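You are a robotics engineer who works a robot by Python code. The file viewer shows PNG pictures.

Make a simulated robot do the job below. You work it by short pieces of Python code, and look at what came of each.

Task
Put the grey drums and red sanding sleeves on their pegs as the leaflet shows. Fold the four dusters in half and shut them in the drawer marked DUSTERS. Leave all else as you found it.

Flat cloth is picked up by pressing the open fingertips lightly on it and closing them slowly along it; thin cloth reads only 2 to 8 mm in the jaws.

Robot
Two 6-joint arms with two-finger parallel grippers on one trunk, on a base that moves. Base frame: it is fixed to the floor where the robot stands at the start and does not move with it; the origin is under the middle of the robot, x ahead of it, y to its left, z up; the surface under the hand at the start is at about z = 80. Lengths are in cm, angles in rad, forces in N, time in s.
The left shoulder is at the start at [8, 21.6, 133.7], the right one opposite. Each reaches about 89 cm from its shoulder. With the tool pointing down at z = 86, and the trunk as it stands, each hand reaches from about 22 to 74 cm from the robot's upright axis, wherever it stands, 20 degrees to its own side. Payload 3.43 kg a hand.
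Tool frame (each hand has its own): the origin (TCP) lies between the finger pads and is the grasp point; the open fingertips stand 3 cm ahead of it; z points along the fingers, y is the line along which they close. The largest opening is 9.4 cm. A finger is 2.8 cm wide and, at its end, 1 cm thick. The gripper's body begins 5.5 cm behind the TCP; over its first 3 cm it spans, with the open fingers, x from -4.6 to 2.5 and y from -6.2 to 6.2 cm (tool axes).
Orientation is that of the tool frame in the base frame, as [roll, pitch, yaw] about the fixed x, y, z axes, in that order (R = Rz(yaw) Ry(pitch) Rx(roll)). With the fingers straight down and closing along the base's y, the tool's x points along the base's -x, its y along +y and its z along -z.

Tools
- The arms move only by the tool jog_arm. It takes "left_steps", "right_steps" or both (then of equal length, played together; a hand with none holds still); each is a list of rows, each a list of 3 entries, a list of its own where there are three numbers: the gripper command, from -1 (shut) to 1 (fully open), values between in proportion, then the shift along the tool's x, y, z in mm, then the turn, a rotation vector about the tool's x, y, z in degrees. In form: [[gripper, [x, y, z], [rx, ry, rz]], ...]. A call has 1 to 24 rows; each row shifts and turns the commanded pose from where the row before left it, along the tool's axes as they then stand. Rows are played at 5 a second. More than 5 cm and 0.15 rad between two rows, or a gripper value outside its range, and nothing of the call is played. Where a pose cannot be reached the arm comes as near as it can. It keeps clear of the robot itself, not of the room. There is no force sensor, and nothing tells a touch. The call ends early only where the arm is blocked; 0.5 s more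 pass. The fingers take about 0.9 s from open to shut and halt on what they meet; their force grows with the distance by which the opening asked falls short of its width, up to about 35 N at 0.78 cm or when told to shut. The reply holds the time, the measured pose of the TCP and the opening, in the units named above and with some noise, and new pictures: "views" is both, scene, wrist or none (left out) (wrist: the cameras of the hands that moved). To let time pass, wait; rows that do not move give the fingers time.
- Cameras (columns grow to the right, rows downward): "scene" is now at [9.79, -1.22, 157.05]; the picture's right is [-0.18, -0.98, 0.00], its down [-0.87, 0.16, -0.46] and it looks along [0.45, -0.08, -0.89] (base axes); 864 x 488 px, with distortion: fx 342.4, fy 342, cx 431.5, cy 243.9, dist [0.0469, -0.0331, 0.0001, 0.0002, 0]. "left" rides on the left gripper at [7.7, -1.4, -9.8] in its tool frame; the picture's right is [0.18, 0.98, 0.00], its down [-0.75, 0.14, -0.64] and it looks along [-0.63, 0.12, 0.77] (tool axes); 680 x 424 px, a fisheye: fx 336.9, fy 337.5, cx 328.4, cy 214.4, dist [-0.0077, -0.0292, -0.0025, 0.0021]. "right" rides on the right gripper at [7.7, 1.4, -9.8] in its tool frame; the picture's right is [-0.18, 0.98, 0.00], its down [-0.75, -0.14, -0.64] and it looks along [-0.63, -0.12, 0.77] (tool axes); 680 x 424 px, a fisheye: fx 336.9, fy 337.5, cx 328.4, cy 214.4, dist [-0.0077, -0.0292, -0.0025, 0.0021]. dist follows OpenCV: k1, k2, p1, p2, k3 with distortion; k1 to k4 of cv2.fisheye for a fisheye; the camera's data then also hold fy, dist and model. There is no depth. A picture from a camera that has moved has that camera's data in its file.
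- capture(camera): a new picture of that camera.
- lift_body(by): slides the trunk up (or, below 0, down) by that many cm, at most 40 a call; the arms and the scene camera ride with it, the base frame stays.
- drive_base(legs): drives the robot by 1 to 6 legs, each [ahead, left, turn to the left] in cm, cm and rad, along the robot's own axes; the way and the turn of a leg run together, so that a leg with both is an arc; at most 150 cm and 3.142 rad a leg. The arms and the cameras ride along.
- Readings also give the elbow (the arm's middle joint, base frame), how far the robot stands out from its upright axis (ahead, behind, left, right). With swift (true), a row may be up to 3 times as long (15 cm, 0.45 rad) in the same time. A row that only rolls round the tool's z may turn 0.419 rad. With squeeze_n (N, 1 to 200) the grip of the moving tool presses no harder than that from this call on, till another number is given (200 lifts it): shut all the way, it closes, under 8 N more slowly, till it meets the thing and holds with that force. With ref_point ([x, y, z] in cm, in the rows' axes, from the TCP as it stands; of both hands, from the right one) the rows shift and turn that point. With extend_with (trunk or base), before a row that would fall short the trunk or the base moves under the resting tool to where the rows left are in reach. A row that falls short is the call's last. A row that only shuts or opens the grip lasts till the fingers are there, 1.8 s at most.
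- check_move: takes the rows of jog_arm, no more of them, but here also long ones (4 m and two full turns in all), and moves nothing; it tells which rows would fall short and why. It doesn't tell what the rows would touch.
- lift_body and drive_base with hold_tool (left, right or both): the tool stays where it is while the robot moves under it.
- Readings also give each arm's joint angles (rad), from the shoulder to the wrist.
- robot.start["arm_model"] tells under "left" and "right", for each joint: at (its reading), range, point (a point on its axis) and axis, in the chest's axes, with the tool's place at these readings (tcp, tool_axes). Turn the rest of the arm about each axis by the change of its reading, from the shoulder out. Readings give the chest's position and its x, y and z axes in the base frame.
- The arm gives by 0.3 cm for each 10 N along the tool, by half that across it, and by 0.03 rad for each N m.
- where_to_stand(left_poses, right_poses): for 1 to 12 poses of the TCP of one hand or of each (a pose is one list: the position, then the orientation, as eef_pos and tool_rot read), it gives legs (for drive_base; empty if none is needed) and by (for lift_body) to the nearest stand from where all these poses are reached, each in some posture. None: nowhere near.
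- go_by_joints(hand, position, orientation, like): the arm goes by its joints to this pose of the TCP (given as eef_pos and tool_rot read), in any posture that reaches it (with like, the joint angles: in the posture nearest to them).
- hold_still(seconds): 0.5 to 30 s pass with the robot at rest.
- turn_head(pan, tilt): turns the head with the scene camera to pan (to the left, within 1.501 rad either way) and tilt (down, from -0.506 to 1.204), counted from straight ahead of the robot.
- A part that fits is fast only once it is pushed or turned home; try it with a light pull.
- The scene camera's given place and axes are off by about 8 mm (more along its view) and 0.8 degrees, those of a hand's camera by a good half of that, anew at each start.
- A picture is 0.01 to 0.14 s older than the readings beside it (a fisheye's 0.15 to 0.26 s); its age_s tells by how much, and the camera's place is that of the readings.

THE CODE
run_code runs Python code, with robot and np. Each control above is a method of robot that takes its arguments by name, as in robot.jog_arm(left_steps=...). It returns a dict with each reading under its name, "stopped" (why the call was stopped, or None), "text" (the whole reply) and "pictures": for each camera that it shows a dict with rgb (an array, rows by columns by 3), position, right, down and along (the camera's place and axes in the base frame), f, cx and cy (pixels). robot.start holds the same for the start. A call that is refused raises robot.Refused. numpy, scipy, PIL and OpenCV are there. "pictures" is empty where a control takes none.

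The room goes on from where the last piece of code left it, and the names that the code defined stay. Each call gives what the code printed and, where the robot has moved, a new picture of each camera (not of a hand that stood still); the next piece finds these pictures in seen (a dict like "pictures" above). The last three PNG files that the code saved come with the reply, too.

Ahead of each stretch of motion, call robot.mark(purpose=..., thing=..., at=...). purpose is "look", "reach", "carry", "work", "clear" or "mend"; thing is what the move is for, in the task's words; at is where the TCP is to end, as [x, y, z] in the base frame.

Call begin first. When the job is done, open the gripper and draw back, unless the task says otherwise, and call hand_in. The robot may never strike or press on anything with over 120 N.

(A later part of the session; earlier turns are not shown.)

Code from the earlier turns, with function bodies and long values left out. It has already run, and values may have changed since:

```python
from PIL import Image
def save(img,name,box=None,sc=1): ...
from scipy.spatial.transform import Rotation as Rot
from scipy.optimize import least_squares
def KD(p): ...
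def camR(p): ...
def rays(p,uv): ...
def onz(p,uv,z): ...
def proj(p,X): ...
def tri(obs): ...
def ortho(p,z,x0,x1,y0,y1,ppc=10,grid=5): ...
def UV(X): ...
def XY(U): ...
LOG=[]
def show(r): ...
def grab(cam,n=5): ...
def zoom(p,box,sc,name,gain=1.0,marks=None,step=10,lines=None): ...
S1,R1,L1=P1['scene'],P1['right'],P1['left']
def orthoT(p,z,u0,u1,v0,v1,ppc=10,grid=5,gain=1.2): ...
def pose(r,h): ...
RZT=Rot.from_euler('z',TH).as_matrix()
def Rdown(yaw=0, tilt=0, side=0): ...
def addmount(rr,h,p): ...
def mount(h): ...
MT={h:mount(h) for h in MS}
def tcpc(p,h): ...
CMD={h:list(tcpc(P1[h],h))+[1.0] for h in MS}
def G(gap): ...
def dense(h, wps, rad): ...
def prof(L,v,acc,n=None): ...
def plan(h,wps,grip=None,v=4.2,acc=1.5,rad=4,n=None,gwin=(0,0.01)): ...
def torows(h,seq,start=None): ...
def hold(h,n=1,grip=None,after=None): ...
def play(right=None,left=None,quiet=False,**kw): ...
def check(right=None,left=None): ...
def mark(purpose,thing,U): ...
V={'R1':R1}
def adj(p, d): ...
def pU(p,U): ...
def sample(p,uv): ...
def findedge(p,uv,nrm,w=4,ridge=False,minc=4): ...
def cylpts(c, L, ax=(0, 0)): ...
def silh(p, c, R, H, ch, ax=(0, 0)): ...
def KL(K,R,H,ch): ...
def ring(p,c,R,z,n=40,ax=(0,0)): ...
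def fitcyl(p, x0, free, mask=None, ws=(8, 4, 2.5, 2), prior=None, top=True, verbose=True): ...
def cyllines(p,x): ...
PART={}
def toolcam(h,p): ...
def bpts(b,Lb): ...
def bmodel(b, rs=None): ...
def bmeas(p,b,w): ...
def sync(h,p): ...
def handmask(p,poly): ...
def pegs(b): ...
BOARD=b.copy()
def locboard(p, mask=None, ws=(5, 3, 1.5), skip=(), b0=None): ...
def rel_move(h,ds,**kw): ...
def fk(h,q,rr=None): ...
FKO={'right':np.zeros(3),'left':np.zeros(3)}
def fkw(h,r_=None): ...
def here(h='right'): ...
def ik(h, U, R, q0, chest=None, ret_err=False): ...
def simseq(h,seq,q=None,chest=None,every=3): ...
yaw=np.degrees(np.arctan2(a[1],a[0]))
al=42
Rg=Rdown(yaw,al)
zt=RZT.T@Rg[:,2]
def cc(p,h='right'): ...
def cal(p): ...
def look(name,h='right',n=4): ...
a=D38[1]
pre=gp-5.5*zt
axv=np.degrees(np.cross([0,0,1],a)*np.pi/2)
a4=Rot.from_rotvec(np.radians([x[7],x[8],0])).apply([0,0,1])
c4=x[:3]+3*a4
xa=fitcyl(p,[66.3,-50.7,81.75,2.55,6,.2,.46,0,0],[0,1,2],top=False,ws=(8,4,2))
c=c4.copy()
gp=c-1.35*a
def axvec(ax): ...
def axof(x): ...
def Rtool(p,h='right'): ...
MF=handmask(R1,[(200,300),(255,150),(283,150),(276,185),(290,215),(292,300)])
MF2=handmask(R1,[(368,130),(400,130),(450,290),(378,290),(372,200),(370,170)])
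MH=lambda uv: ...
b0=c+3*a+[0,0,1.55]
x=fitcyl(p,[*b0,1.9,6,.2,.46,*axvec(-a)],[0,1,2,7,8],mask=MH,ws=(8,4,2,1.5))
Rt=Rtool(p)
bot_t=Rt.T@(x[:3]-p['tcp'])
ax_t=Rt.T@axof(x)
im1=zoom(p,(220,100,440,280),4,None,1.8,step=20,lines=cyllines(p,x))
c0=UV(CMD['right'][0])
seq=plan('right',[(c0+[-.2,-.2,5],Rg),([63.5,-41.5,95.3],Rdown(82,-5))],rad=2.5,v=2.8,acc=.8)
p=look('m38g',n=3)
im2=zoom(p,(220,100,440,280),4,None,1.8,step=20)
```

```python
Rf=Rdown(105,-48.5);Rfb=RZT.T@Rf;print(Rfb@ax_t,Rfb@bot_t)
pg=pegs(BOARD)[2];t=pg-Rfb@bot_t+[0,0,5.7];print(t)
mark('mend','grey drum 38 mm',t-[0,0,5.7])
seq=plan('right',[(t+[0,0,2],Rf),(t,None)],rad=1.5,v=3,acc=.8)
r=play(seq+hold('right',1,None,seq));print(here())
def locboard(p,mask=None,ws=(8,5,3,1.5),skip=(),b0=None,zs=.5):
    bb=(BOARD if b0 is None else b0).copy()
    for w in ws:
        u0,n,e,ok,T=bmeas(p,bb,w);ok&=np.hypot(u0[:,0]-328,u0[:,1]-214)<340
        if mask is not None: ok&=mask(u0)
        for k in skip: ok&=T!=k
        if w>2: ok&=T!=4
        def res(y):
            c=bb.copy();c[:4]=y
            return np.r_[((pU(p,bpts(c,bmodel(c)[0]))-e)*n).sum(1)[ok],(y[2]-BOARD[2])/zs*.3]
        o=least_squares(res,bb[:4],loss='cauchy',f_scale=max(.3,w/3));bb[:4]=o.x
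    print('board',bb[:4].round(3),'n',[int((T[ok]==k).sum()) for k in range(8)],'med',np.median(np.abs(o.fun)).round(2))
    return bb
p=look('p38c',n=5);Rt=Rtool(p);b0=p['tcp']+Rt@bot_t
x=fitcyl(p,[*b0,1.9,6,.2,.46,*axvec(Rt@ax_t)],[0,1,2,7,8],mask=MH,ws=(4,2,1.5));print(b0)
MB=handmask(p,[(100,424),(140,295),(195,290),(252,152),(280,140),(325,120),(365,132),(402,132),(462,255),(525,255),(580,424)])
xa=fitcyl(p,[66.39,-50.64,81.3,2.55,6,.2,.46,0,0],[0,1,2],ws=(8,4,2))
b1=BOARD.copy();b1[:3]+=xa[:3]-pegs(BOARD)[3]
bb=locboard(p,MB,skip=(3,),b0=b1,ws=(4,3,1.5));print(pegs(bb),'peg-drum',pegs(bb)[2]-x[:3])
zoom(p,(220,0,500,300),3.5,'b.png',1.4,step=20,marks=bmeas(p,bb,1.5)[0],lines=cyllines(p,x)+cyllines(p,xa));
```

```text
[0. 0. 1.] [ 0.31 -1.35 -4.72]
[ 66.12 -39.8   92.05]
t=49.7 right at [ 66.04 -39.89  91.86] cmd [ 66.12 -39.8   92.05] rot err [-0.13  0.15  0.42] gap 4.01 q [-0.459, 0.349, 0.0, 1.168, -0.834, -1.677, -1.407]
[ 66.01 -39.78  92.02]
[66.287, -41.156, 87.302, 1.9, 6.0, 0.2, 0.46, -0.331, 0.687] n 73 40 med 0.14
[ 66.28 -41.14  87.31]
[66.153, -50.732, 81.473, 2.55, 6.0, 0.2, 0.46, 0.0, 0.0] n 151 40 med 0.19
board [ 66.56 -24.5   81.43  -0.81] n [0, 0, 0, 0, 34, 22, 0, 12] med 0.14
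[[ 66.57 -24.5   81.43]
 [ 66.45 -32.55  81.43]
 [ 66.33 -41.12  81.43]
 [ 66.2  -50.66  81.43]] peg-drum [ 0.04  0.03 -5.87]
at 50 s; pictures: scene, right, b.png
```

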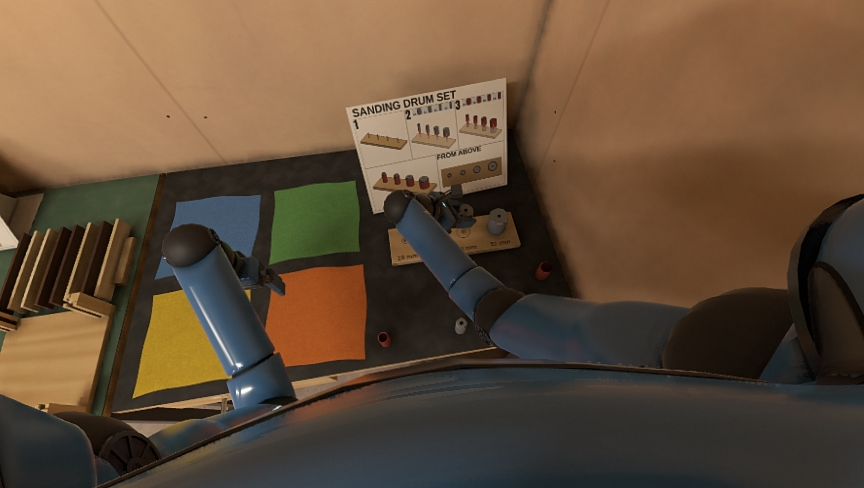

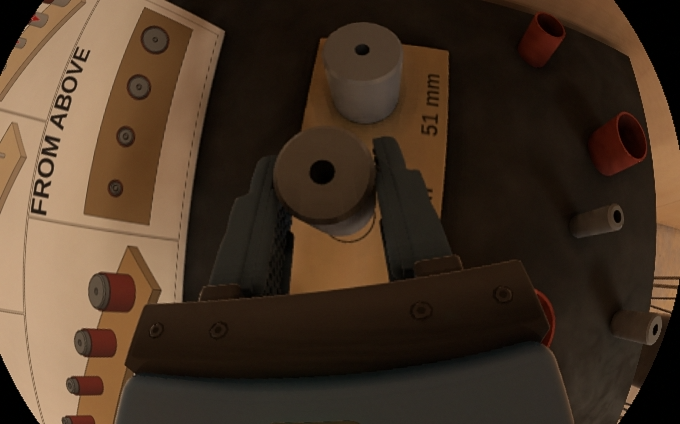

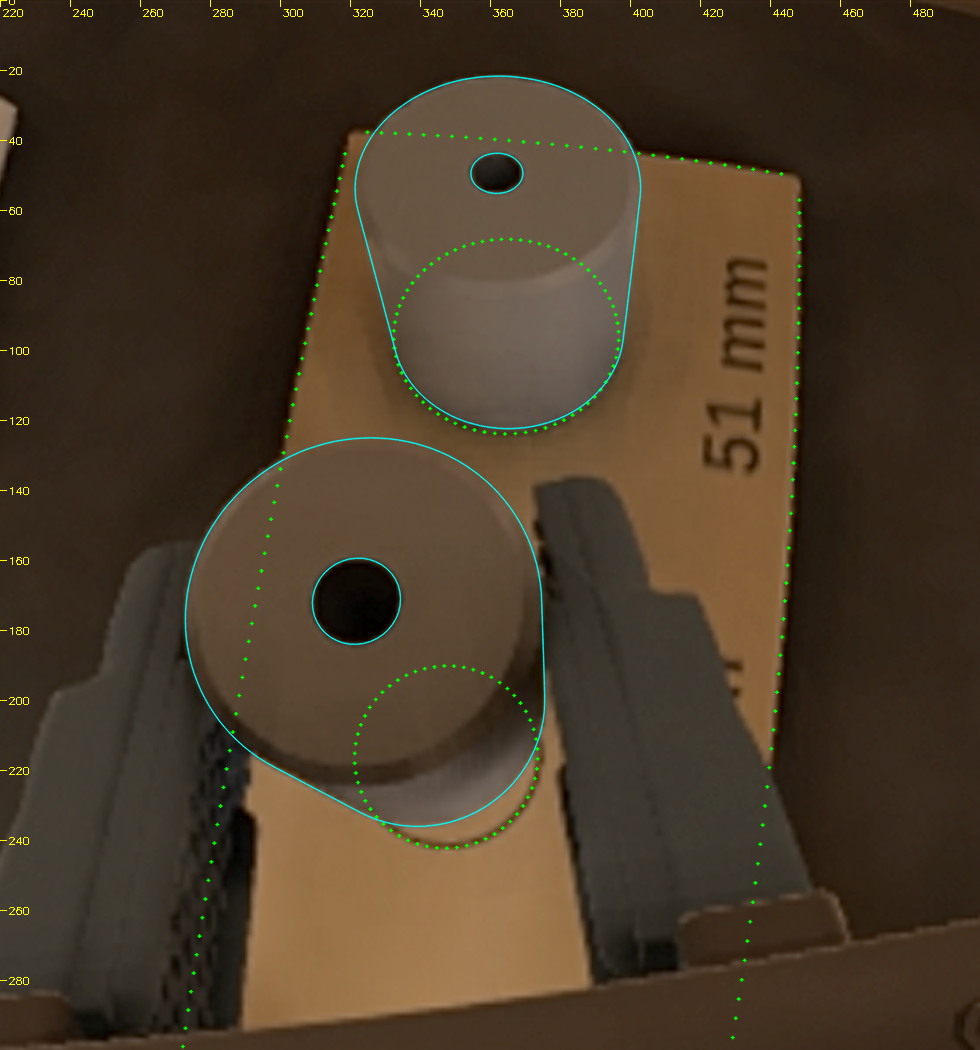

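```python
r=play(rel_move('right',[(0,0.02,-3)],v=1,acc=.5));print(here())
p=look('i38a',n=3);Rt=Rtool(p);b0=p['tcp']+Rt@bot_t
x=fitcyl(p,[*b0,1.9,6,.2,.46,*axvec(Rt@ax_t)],[0,1,2,7,8],mask=MH,ws=(4,2,1.5));print(b0)
bb=locboard(p,MB,skip=(3,),b0=bb,ws=(4,3,1.5));d=pegs(bb)[2]-x[:3];print('peg-drum',d)
if np.linalg.norm(x[:3]-b0)<.15 and np.hypot(*d[:2])<.2:
    r=play(rel_move('right',[(d[0]*.5,d[1]*.5,d[2]+.08)],v=1,acc=.5));print(here())
    p=look('i38b',n=3);Rt=Rtool(p);b0=p['tcp']+Rt@bot_t
    x=fitcyl(p,[*b0,1.9,6,.2,.46,*axvec(Rt@ax_t)],[0,1,2,7,8],mask=MH,ws=(4,2,1.5));print(b0)
    bb=locboard(p,MB,skip=(3,),b0=bb,ws=(4,3,1.5));d=pegs(bb)[2]-x[:3];print('peg-drum',d)
zoom(p,(220,0,500,300),3.5,'b.png',1.4,step=20,marks=bmeas(p,bb,1.5)[0],lines=cyllines(p,x));
```

```text
t=50.9 right at [ 66.11 -39.87  88.9 ] cmd [ 66.12 -39.78  89.05] rot err [-0.11 -0.24  0.63] gap 4.01 q [-0.459, 0.367, 0.0, 1.045, -0.831, -1.599, -1.326]
[ 66.04 -39.8   89.04]
[66.237, -41.053, 84.355, 1.9, 6.0, 0.2, 0.46, 0.776, 1.431] n 74 40 med 0.23
[ 66.35 -41.13  84.32]
board [ 66.67 -24.39  81.56  -0.79] n [0, 0, 0, 0, 37, 26, 0, 14] med 0.12
peg-drum [ 0.2   0.03 -2.8 ]
at 51 s; pictures: scene, right, b.png
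```

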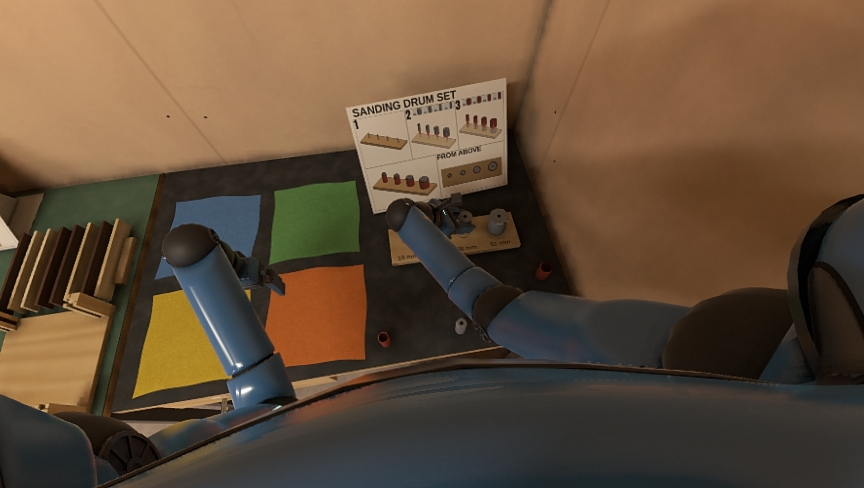

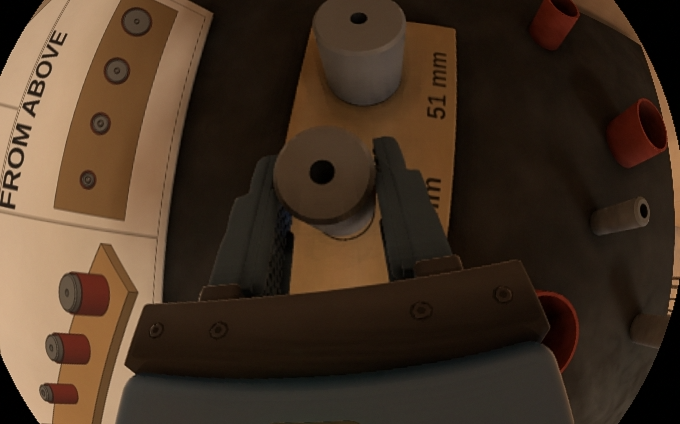

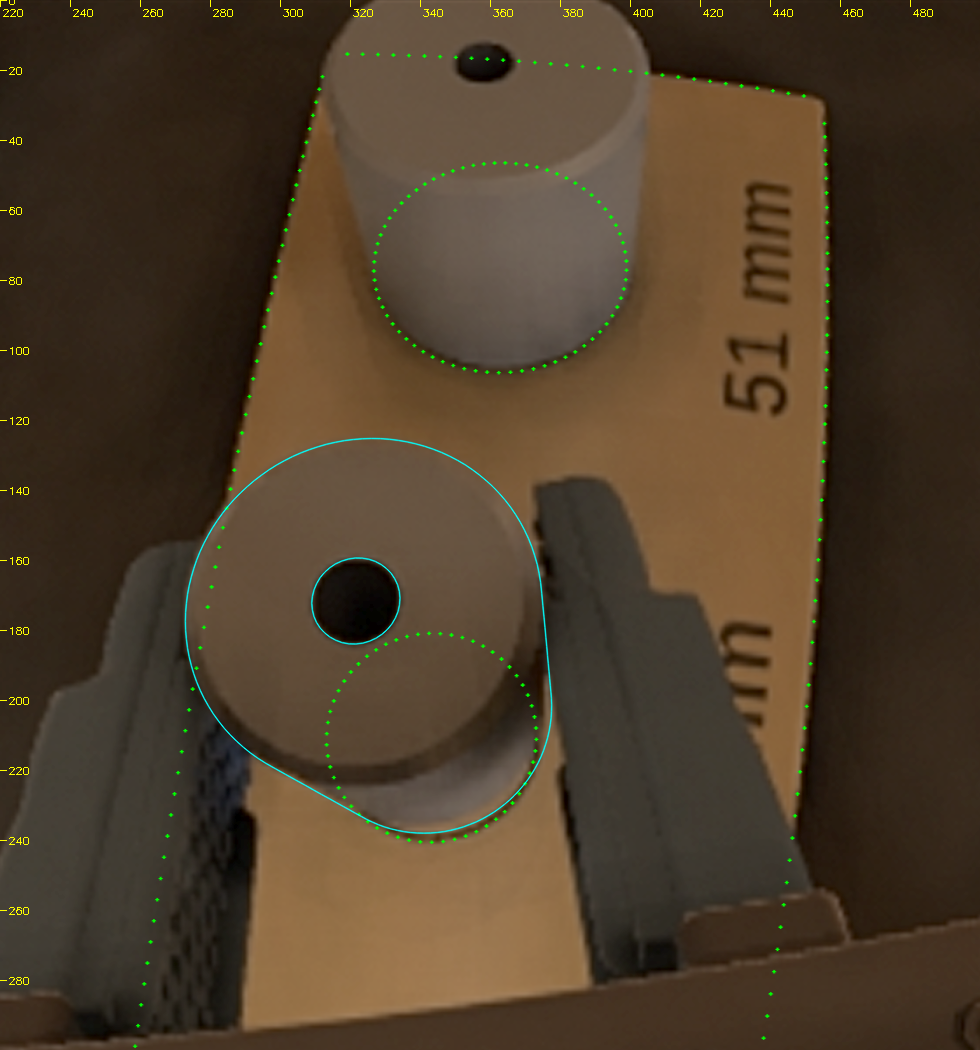

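```python
r=play(rel_move('right',[(.06,.05,-2.72)],v=1,acc=.5));print(here())
p=look('i38b',n=3);Rt=Rtool(p);b0=p['tcp']+Rt@bot_t
x=fitcyl(p,[*b0,1.9,6,.2,.46,*axvec(Rt@ax_t)],[0,1,2],mask=MH,ws=(2,1.5));print(b0)
bb=locboard(p,MB,skip=(3,),b0=bb,ws=(4,3,1.5));d=pegs(bb)[2]-x[:3];print('peg-drum',d)
zoom(p,(220,0,500,300),3.5,'b.png',1.4,step=20,marks=bmeas(p,bb,1.5)[0],lines=cyllines(p,x));print({k:v[:3] for k,v in PART.items()})
```

```text
t=52.2 right at [ 66.09 -39.91  86.49] cmd [ 66.18 -39.73  86.33] rot err [-0.22 -0.23  0.52] gap 4.01 q [-0.459, 0.407, 0.0, 0.899, -0.833, -1.531, -1.246]
[ 66.15 -39.82  86.63]
[66.451, -41.164, 81.957, 1.9, 6.0, 0.2, 0.46, -0.19, 0.37] n 82 40 med 0.19
[ 66.45 -41.18  81.92]
board [ 66.83 -24.5   81.74  -0.91] n [0, 0, 0, 0, 29, 29, 0, 4] med 0.13
peg-drum [ 0.12  0.04 -0.22]
{'d51': array([ 46.01, -29.5 ,  80.18]), 'd38': array([ 54.41, -16.2 ,  79.71]), 'd26': array([ 39.84, -34.45,  80.18]), 'd19': array([ 46.69, -42.59,  80.18]), 's51': array([ 53.9 , -34.64,  80.18]), 's38': array([ 42.8 , -49.9 ,  80.18]), 's26': array([ 50.26, -58.91,  80.18])}
at 52 s; pictures: scene, right, b.png
```

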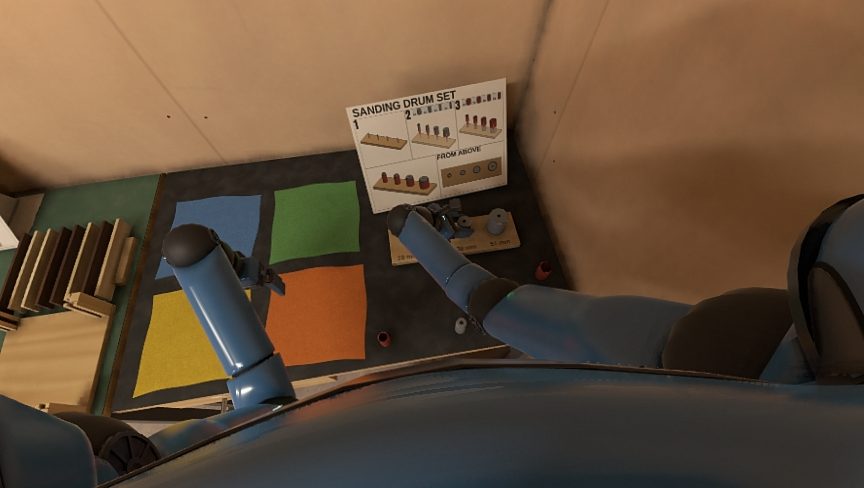

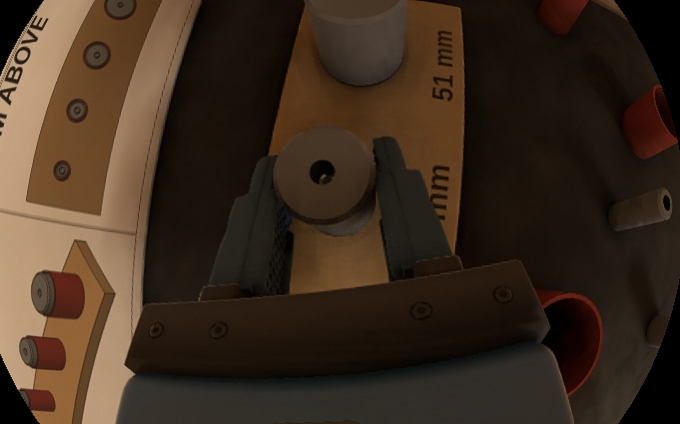

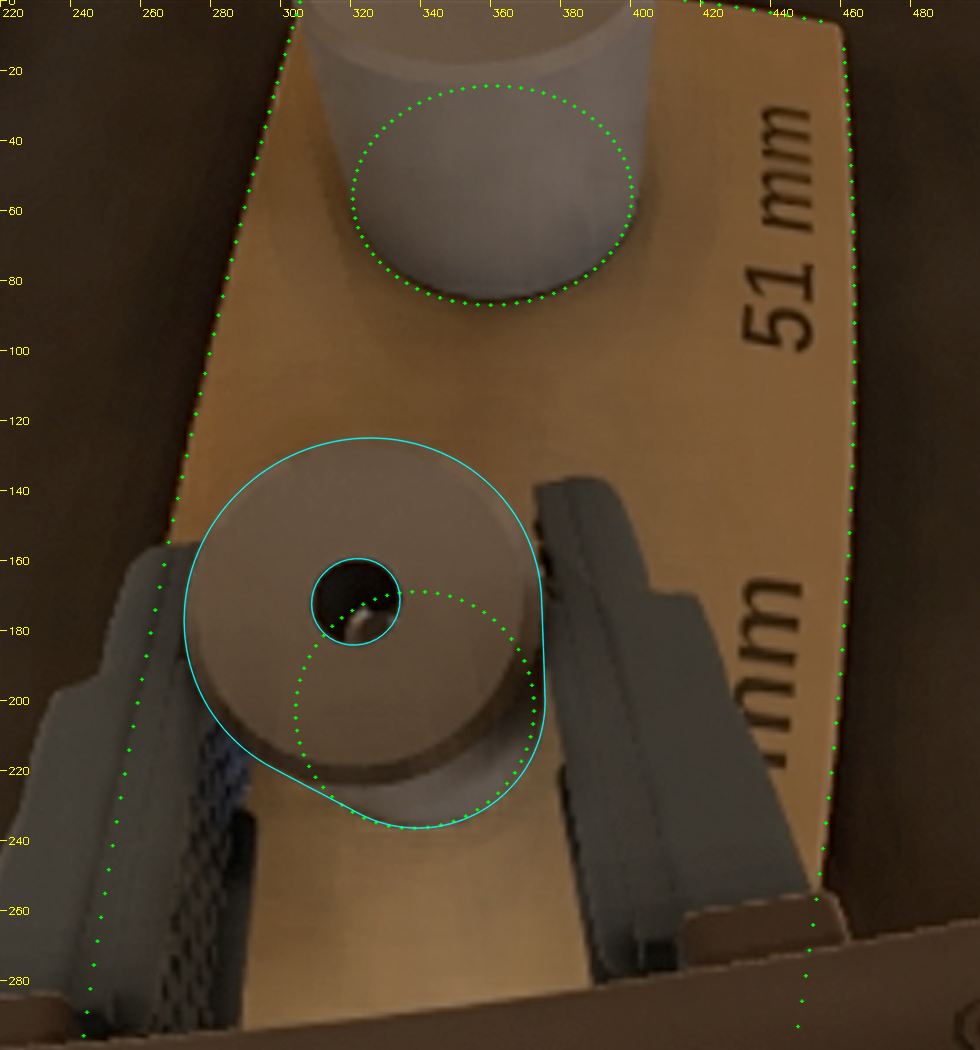

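```python
c0=UV(CMD['right'][0])
mark('clear','grey drum 38 mm',c0+[0,1,6])
r=play(hold('right',1,G(5.8)))
t=[39.95,-34.45,90.6]
mark('reach','grey drum 26 mm',[t[0],t[1],84])
seq=plan('right',[(c0+[-.5,1.5,7],CMD['right'][1]),([43,-34.6,93],Rdown(8,-3)),(t,Rdown())],G(4.6),rad=[2.5,3],gwin=(.4,.8),v=4.6)
print(len(seq));simseq('right',seq,every=6)
r=play(seq+hold('right',1,None,seq));print(here())
p=look('h26')
x=fitcyl(p,[39.9,-34.45,79.9,1.3,6,.2,.46,0,0],[0,1,2]);PART['d26']=x
zoom(p,(0,0,680,300),2.2,'b.png',1.3,step=20,lines=cyllines(p,x));
```

```text
t=53.0 right at [ 65.99 -39.98  86.23] cmd [ 66.18 -39.73  86.33] rot err [-0.01  0.25  0.35] gap 5.79 q [-0.457, 0.407, 0.0, 0.894, -0.827, -1.529, -1.25]
19
0 [ 66.1 -39.5  87.3] [-0.46  0.4   0.    0.94 -0.82 -1.56 -1.27] err 0.00 dq 0.05
6 [ 58.9 -37.1  93.2] [-0.49  0.26  0.    1.42 -0.6  -1.96 -0.96] err 0.00 dq 0.12
8 [ 55.5 -36.6  93.2] [-0.47  0.18  0.    1.55 -0.46 -2.01 -0.7 ] err 0.86 dq 0.13
9 [ 53.8 -36.3  93.2] [-0.46  0.14  0.    1.62 -0.39 -2.01 -0.57] err 1.46 dq 0.13
10 [ 52.1 -36.1  93.1] [-0.45  0.08  0.    1.69 -0.32 -2.01 -0.44] err 1.75 dq 0.14
11 [ 50.4 -35.8  93.1] [-0.45  0.03  0.    1.77 -0.24 -2.01 -0.3 ] err 1.72 dq 0.14
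12 [ 48.7 -35.5  93.1] [-0.44 -0.02  0.    1.85 -0.17 -2.01 -0.16] err 1.37 dq 0.14
13 [ 47.  -35.2  93.1] [-0.44 -0.08  0.    1.93 -0.11 -2.01 -0.02] err 0.71 dq 0.14
18 [ 40.  -34.4  90.6] [-0.51 -0.34  0.    2.11  0.   -1.77  0.51] err 0.00 dq 0.05
t=55.7 right at [ 56.76 -37.19  93.03] cmd [ 39.95 -34.45  90.6 ] rot err [-17.76  29.1   62.58] gap 5.64 q [-0.473, 0.213, 0.0, 1.513, -0.517, -2.007, -0.808]
[ 56.85 -37.09  93.16]
[40.154, -34.599, 80.093, 1.3, 6.0, 0.2, 0.46, 0.0, 0.0] n 133 40 med 0.15
at 56 s; pictures: scene, right, b.png
```

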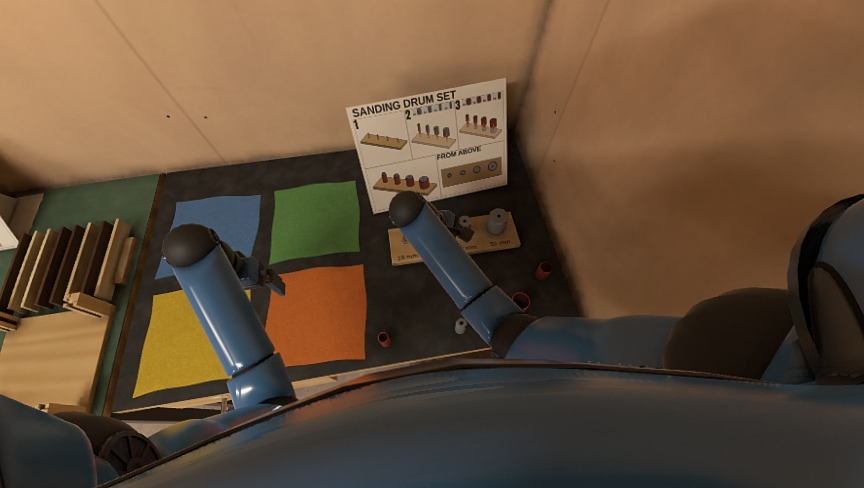

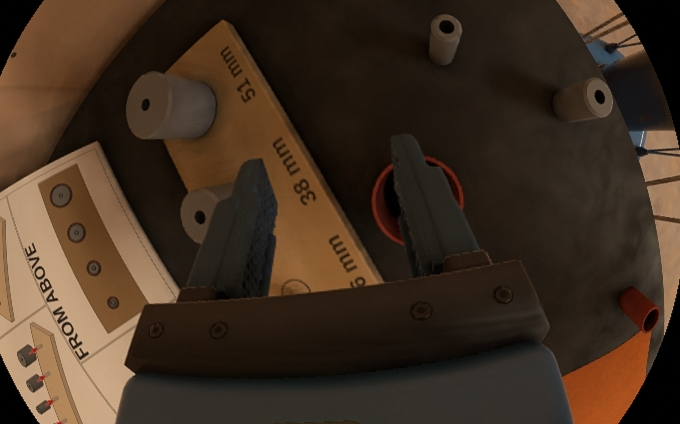

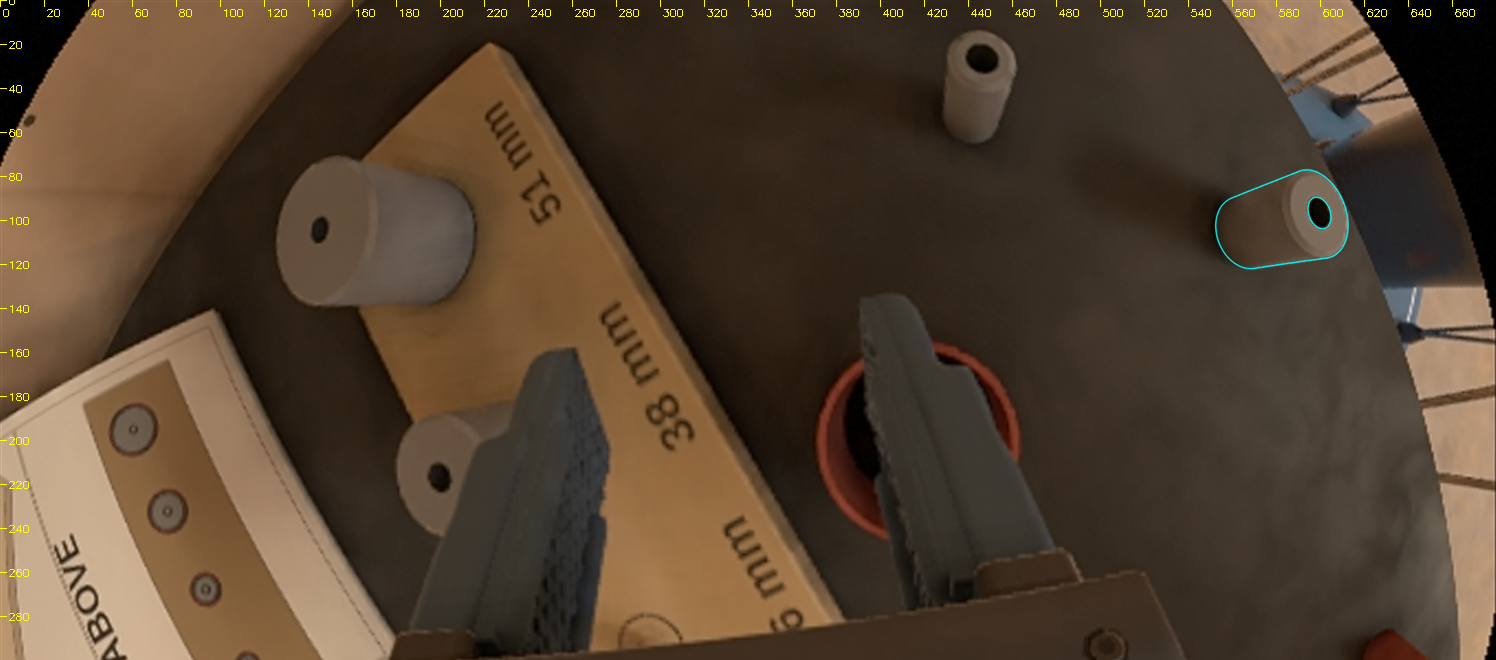

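```python
print([l for l in LOG[-1]['text'].split('\n') if not l.startswith(('left','right','chest','head','robot','stands','trunk'))])
def resync(h):
    t,R=fkw(h);Rm=pose(LOG[-1],h)[1];CMD[h][0]=t;CMD[h][1]=Rot.from_matrix([R,Rm]).mean().as_matrix()
def feas(h,seq,chest=None,q=None):
    q=np.array(LOG[-1][h+'_joint angles']) if q is None else q;bad=[]
    for i,(p_,R,g) in enumerate(seq):
        q2,e=ik(h,UV(p_),R,q,chest)
        if e>.05 or np.abs(q2-q).max()>.45: bad.append((i,UV(p_).round(1).tolist(),round(e,2),q2.round(2).tolist()))
        q=q2
    return bad
_play=play
def play(right=None,left=None,test=True,**kw):
    if test:
        for h,sq in(('right',right),('left',left)):
            if sq:
                bad=feas(h,sq)
                if bad: raise RuntimeError('%s out of reach: %s'%(h,bad[:4]))
    r=_play(right,left,**kw)
    ex=[l for l in r['text'].split('\n') if not l.startswith(('time_s','left_','right_','left j','right j','chest','head','robot','stands','trunk'))]
    if ex: print('NOTE',ex)
    for h,sq in(('right',right),('left',left)):
        if sq and np.linalg.norm(fkw(h)[0]-CMD[h][0])>2: raise RuntimeError(h+' did not arrive')
    return r
resync('right');print(UV(CMD['right'][0]))
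t=[40.05,-34.55,90.6]
seq=plan('right',[([49,-35.8,92.5],Rdown(35,-6)),([42,-34.7,92],Rdown(4,0)),(t,Rdown())],G(4.6),rad=3,v=4.6)
r=play(seq+hold('right',1,None,seq));print(here())
p=look('h26')
x=fitcyl(p,[40.1,-34.55,79.9,1.3,6,.2,.46,0,0],[0,1,2]);PART['d26']=x
zoom(p,(0,0,680,300),2.2,'b.png',1.3,step=20,lines=cyllines(p,x));
```

```text
['time_s: 55.7']
[ 56.85 -37.09  93.16]
Traceback (most recent call last):
  File "code35", line 28, in <module>
    r=play(seq+hold('right',1,None,seq));print(here())
  File "code35", line 18, in play
    if bad: raise RuntimeError('%s out of reach: %s'%(h,bad[:4]))
            ^^^^^^^^^^^^^^^^^^^^^^^^^^^^^^^^^^^^^^^^^^^^^^^^^^^^^
RuntimeError: right out of reach: [(0, [56.5, -37.0, 93.1], np.float64(0.13), [-0.47, 0.2, 0.0, 1.53, -0.5, -2.01, -0.79]), (1, [55.7, -36.9, 93.1], np.float64(0.4), [-0.46, 0.18, 0.0, 1.57, -0.44, -2.01, -0.73]), (2, [54.4, -36.7, 93.0], np.float64(0.62), [-0.44, 0.14, 0.0, 1.64, -0.36, -2.01, -0.64]), (3, [52.9, -36.4, 92.8], np.float64(0.57), [-0.41, 0.09, 0.0, 1.72, -0.27, -2.01, -0.54])]
at 56 s; pictures: none, as the robot has not moved
```

```python
print(LOG[-1]['text'])
seq=plan('right',[([53,-36.4,92.5],Rdown(52,-6)),([42,-34.7,92],Rdown(4,0)),(t,Rdown())],G(4.6),rad=3,v=4.6)
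print(feas('right',seq))
r=play(seq+hold('right',1,None,seq));print(here())
p=look('h26')
x=fitcyl(p,[40.1,-34.55,79.9,1.3,6,.2,.46,0,0],[0,1,2]);PART['d26']=x
zoom(p,(0,0,680,300),2.2,'b.png',1.3,step=20,lines=cyllines(p,x));
```

```text
time_s: 55.7
left_eef_pos: [52.78, -9.32, 96.65]
left_tool_rot: [-3.142, 0.0, 2.793]
left_finger_gap: 9.42
left_joint angles: [0.349, 0.033, 0.0, 1.957, 0.0, -1.991, -0.349]
left_elbow: [22.04, -9.06, 107.72]
right_eef_pos: [40.62, -54.36, 93.03]
right_tool_rot: [-2.936, -0.53, -2.423]
right_finger_gap: 5.64
right_joint angles: [-0.473, 0.213, 0.0, 1.513, -0.517, -2.007, -0.808]
right_elbow: [13.97, -48.43, 109.14]
right hand out of reach, approached as far as the arm can: row 9 (row 9: joint 5 at its end (1 is at the shoulder); short by 1.3 cm and 0.087 rad)
right joints allow a turn about the tool's z of: [3.665, -2.094]
trunk travel left (down, up): [-76.9, 7.1]
robot x, y, heading: [2.65, -26.79, -0.35]
stands out: [51.6, 39.4, 39.9, 34.4]
chest position: [2.54, -26.77, 143.75]
chest axes: [[0.9394, -0.3429, -0.0002], [0.3429, 0.9394, 0.0], [0.0002, -0.0001, 1.0]]
head pan, tilt: [-0.18, 1.091]
[]
t=59.0 right at [ 40.04 -34.46  90.5 ] cmd [ 40.05 -34.55  90.6 ] rot err [-0.05  0.14  0.03] gap 4.58 q [-0.513, -0.333, 0.0, 2.107, 0.0, -1.777, 0.513]
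[ 40.04 -34.31  90.66]
[40.308, -34.438, 80.012, 1.3, 6.0, 0.2, 0.46, 0.0, 0.0] n 152 40 med 0.18
at 59 s; pictures: scene, right, b.png
```

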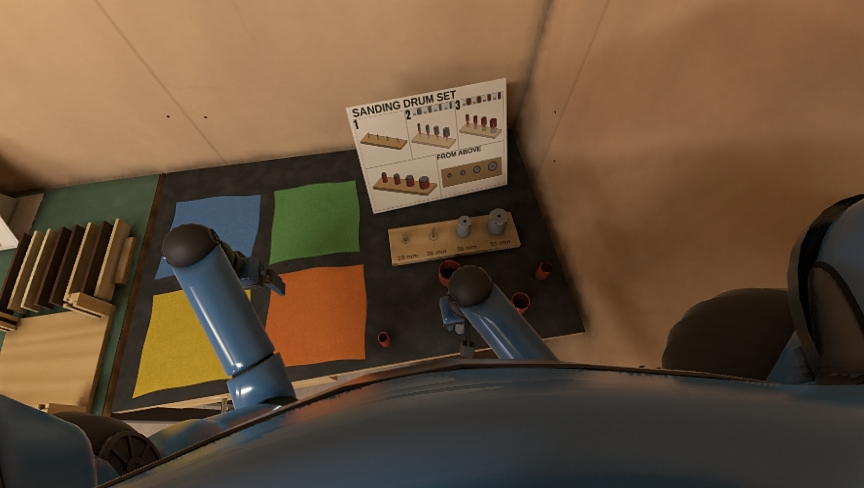

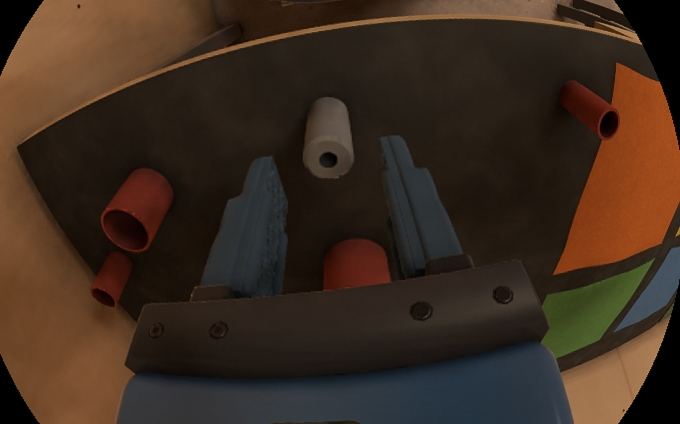

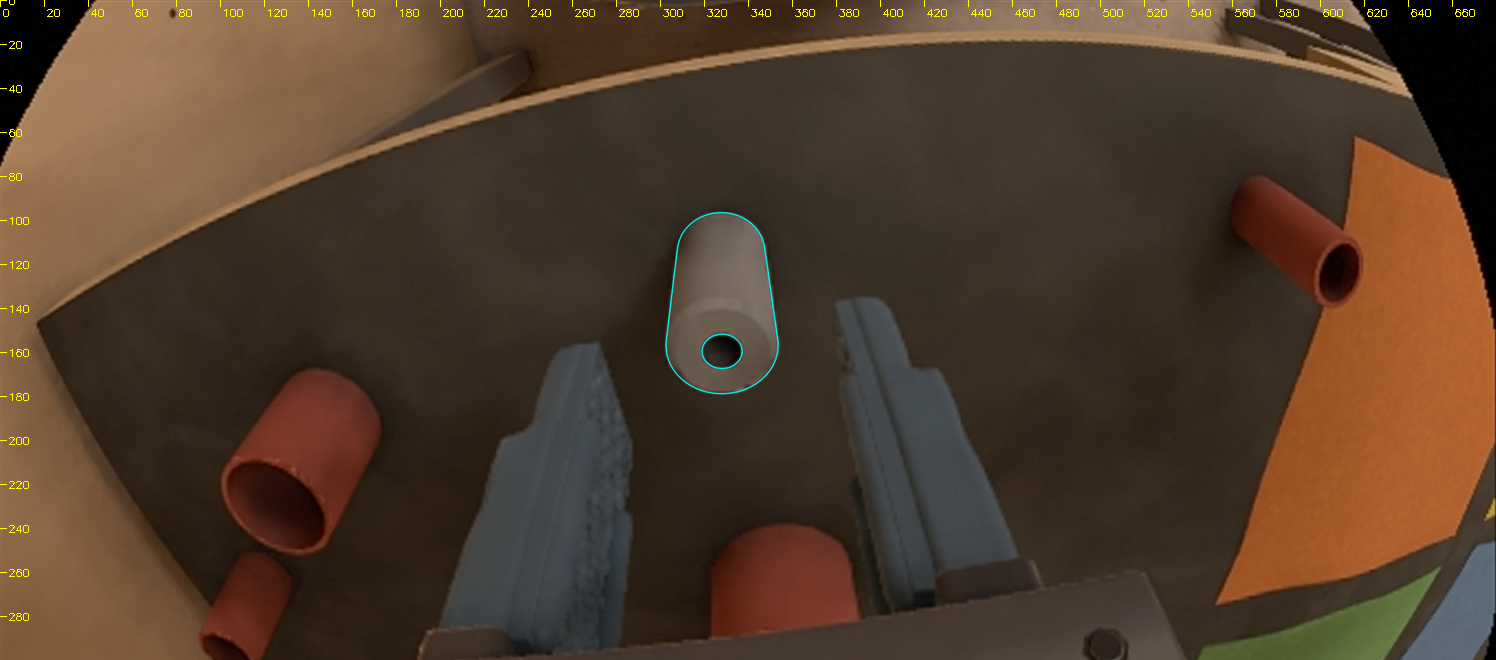

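```python
print([r_['chest position'] for r_ in LOG[-12:]])
CH={'pos':np.array([2.54,-26.77,143.75]),'A':Rot.from_euler('z',-0.35).as_matrix()}
def fkw(h,r_=None):
    r_=r_ or LOG[-1];t,R=fk(h,r_[h+'_joint angles'])
    return CH['pos']+CH['A']@t+FKO[h],CH['A']@R
def play(right=None,left=None,test=True,**kw):
    if test:
        for h,sq in(('right',right),('left',left)):
            if sq:
                bad=feas(h,sq)
                if bad: raise RuntimeError('%s out of reach: %s'%(h,bad[:4]))
    r=_play(right,left,**kw)
    ex=[l for l in r['text'].split('\n') if not l.startswith(('time_s','left_','right_','left joints allow','right joints allow','chest','head','robot x','stands','trunk t'))]
    if ex: print('NOTE',ex)
    for h,sq in(('right',right),('left',left)):
        if sq and np.linalg.norm(fkw(h)[0]-CMD[h][0])>2: raise RuntimeError(h+' did not arrive')
    return r
BOARD[:3]+=[.12,.15,.15]
print(here());dxy=x[:3]-V['h26']['tcp'];g=here()+dxy+[.2,0,4.0];print(g)
seq=plan('right',[([g[0],g[1],89.3],None),(g,None)],v=2.6,rad=1)
r=play(seq+hold('right',2,-1,seq));print(here())
p=look('g26',n=3);x=fitcyl(p,[g[0]-.2,g[1],g[2]-4,1.3,6,.2,.46,0,0],[0,1,2]);print('inh',x[:3]-p['tcp']);im1=zoom(p,(220,100,440,300),4,None,1.6,step=20,lines=cyllines(p,x))
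mark('carry','grey drum 26 mm',pegs(BOARD)[1]+[0,0,4])
r=play(rel_move('right',[(0,0,2.5)],v=1.3,acc=.6))
p=look('g26b',n=3);x=fitcyl(p,x+[0,0,2.5,0,0,0,0,0,0],[0,1,2]);inh=x[:3]-p['tcp'];print('inh',inh);im2=zoom(p,(220,100,440,300),4,None,1.6,step=20,lines=cyllines(p,x))
Image.fromarray(np.hstack([im1,im2])).save('a.png')
```

```text
[[2.34, -26.83, 143.6], [2.41, -26.87, 143.6], [2.41, -26.87, 143.6], [2.34, -26.8, 143.77], [2.39, -26.82, 143.69], [2.37, -26.81, 143.69], [2.38, -26.82, 143.69], [2.42, -26.81, 143.69], [2.31, -26.82, 143.69], [2.58, -26.78, 143.74], [2.54, -26.77, 143.75], [2.59, -26.77, 143.75]]
[ 40.02 -34.32  90.67]
[ 40.49 -34.45  84.02]
t=61.2 right at [ 40.31 -34.25  83.65] cmd [ 40.49 -34.45  84.02] rot err [0.01 0.3  0.03] gap 2.52 q [-0.511, -0.316, 0.0, 1.88, 0.0, -1.567, 0.511]
[ 40.47 -34.13  83.83]
[40.546, -34.401, 79.67, 1.3, 6.0, 0.2, 0.46, 0.0, 0.0] n 71 7 med 0.76
inh [ 0.08 -0.27 -4.16]
t=62.3 right at [ 40.13 -34.38  86.23] cmd [ 40.49 -34.45  86.52] rot err [0.01 0.3  0.03] gap 2.52 q [-0.51, -0.326, 0.0, 1.969, 0.0, -1.646, 0.508]
[40.152, -34.176, 82.695, 1.3, 6.0, 0.2, 0.46, 0.0, 0.0] n 139 31 med 0.35
inh [-0.2   0.04 -3.73]
at 62 s; pictures: scene, right, a.png
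```

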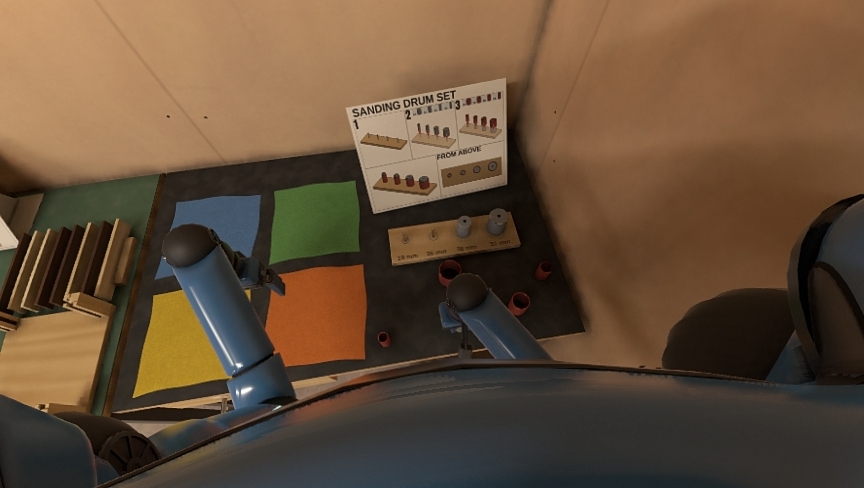

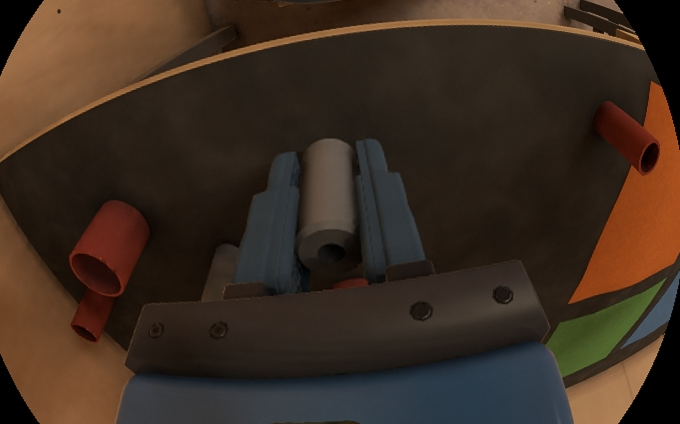

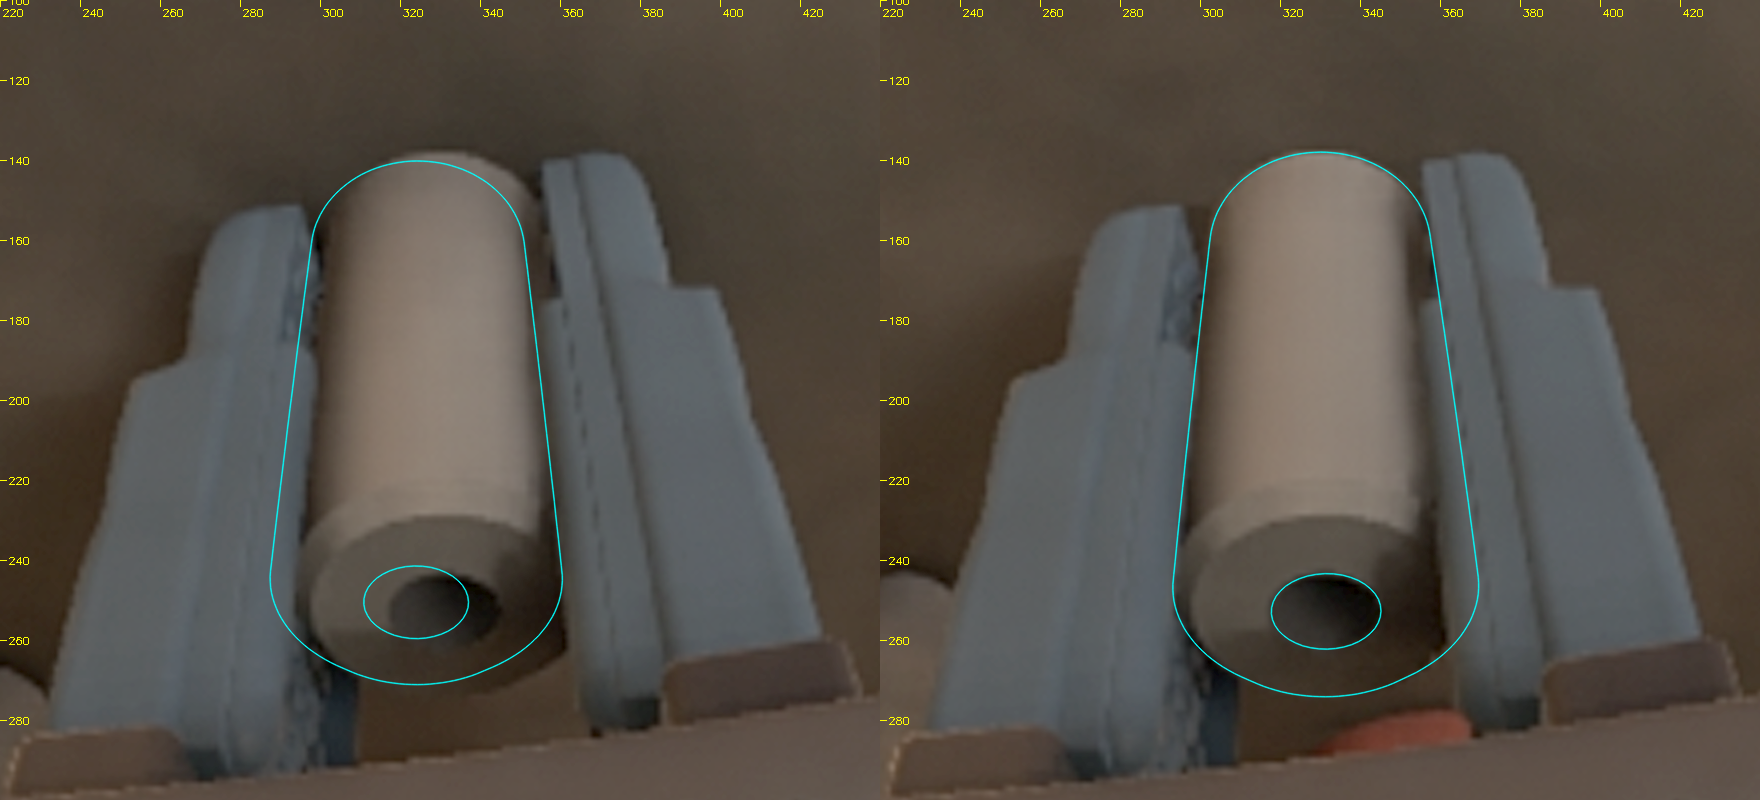

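```python
def fitheld(p,x0,free=(0,1,2),ws=(8,4,2,1.5),inner=True,side=.8,verbose=True):
    x=np.array(x0,float);free=list(free)
    for w in ws:
        K,u0,n0=silh(p,x[:3],x[3],x[4],x[5],x[7:9]);e0,ok0=findedge(p,u0,n0,w,minc=2)
        lim=lambda u:u[:,1]<289-(u[:,0]-300)*.115-4
        ok0&=(np.abs(n0[:,0])<side)&lim(u0)
        an,u1,n1=ring(p,x[:3],x[6],x[4],60,x[7:9]);e1,ok1=findedge(p,u1,n1,w if x[5] else min(w,3),minc=1.2);ok1&=lim(u1)
        an2,u2,n2=ring(p,x[:3],x[3]-x[5],x[4],60,x[7:9]);e2,ok2=findedge(p,u2,n2,min(w,3),minc=2);ok2&=(u2[:,1]<u2[:,1].mean())&(np.abs(n2[:,0])<.7)&(w<3)&(x[5]>0)
        if not x[5]: ok1&=(np.abs(n1[:,0])<.9)
        def res(y):
            z=x.copy();z[free]=y
            f=lambda L,e,n,ok:((pU(p,cylpts(z[:3],L,z[7:9]))-e)*n).sum(1)[ok]
            return np.r_[f(KL(K,z[3],z[4],z[5]),e0,n0,ok0),f(np.c_[an,np.full(60,z[6]),np.full(60,z[4])],e1,n1,ok1),f(np.c_[an2,np.full(60,z[3]-z[5]),np.full(60,z[4])],e2,n2,ok2)]
        o=least_squares(res,x[free],loss='cauchy',f_scale=max(.4,w/4),diff_step=1e-6);x[free]=o.x
    if verbose: print(np.round(x,3).tolist(),'n',ok0.sum(),ok1.sum(),ok2.sum(),'med',np.median(np.abs(o.fun)).round(2))
    return x
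x=fitheld(p,x);fitheld(p,x,(0,1,2,7,8));inh=x[:3]-p['tcp'];print(inh)
pg=pegs(BOARD)[1];t=pg-inh+[0,0,5.2];c0=UV(CMD['right'][0]);print(t)
seq=plan('right',[([c0[0],c0[1],92],None),([t[0]-1,t[1],92],None),(t,None)],rad=[4,2],v=3.4,acc=.9)
r=play(seq+hold('right',1,None,seq));print(here())
MV=handmask(p,[(100,424),(140,295),(205,285),(262,150),(300,130),(345,125),(395,132),(440,255),(525,255),(580,424)])
p=look('p26',n=5);x=fitheld(p,[*(p['tcp']+inh),*x[3:]]);print('inh',x[:3]-p['tcp'])
bb=locboard(p,MV,skip=(2,3));d=pegs(bb)[1]-x[:3];print('peg-drum',d)
zoom(p,(60,0,600,300),2.8,'b.png',1.4,step=20,marks=bmeas(p,bb,1.5)[0],lines=cyllines(p,x));
```

```text
[40.147, -34.194, 82.701, 1.3, 6.0, 0.2, 0.46, 0.0, 0.0] n 70 60 15 med 0.19
[40.125, -34.194, 82.764, 1.3, 6.0, 0.2, 0.46, -0.124, -0.412] n 71 60 15 med 0.15
[-0.2   0.03 -3.73]
[ 66.91 -32.47  90.71]
t=65.3 right at [ 67.03 -32.45  90.67] cmd [ 66.91 -32.47  90.71] rot err [0.01 0.3  0.03] gap 2.52 q [-0.279, 0.4, 0.0, 1.265, 0.0, -1.669, 0.278]
[ 67.09 -32.25  90.71]
[66.888, -32.221, 86.99, 1.3, 6.0, 0.2, 0.46, 0.0, 0.0] n 78 59 17 med 0.15
inh [-0.21  0.03 -3.72]
board [ 67.05 -24.37  81.85  -1.03] n [34, 30, 0, 0, 35, 42, 30, 22] med 0.19
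peg-drum [ 0.02 -0.2  -5.14]
at 65 s; pictures: scene, right, b.png
```

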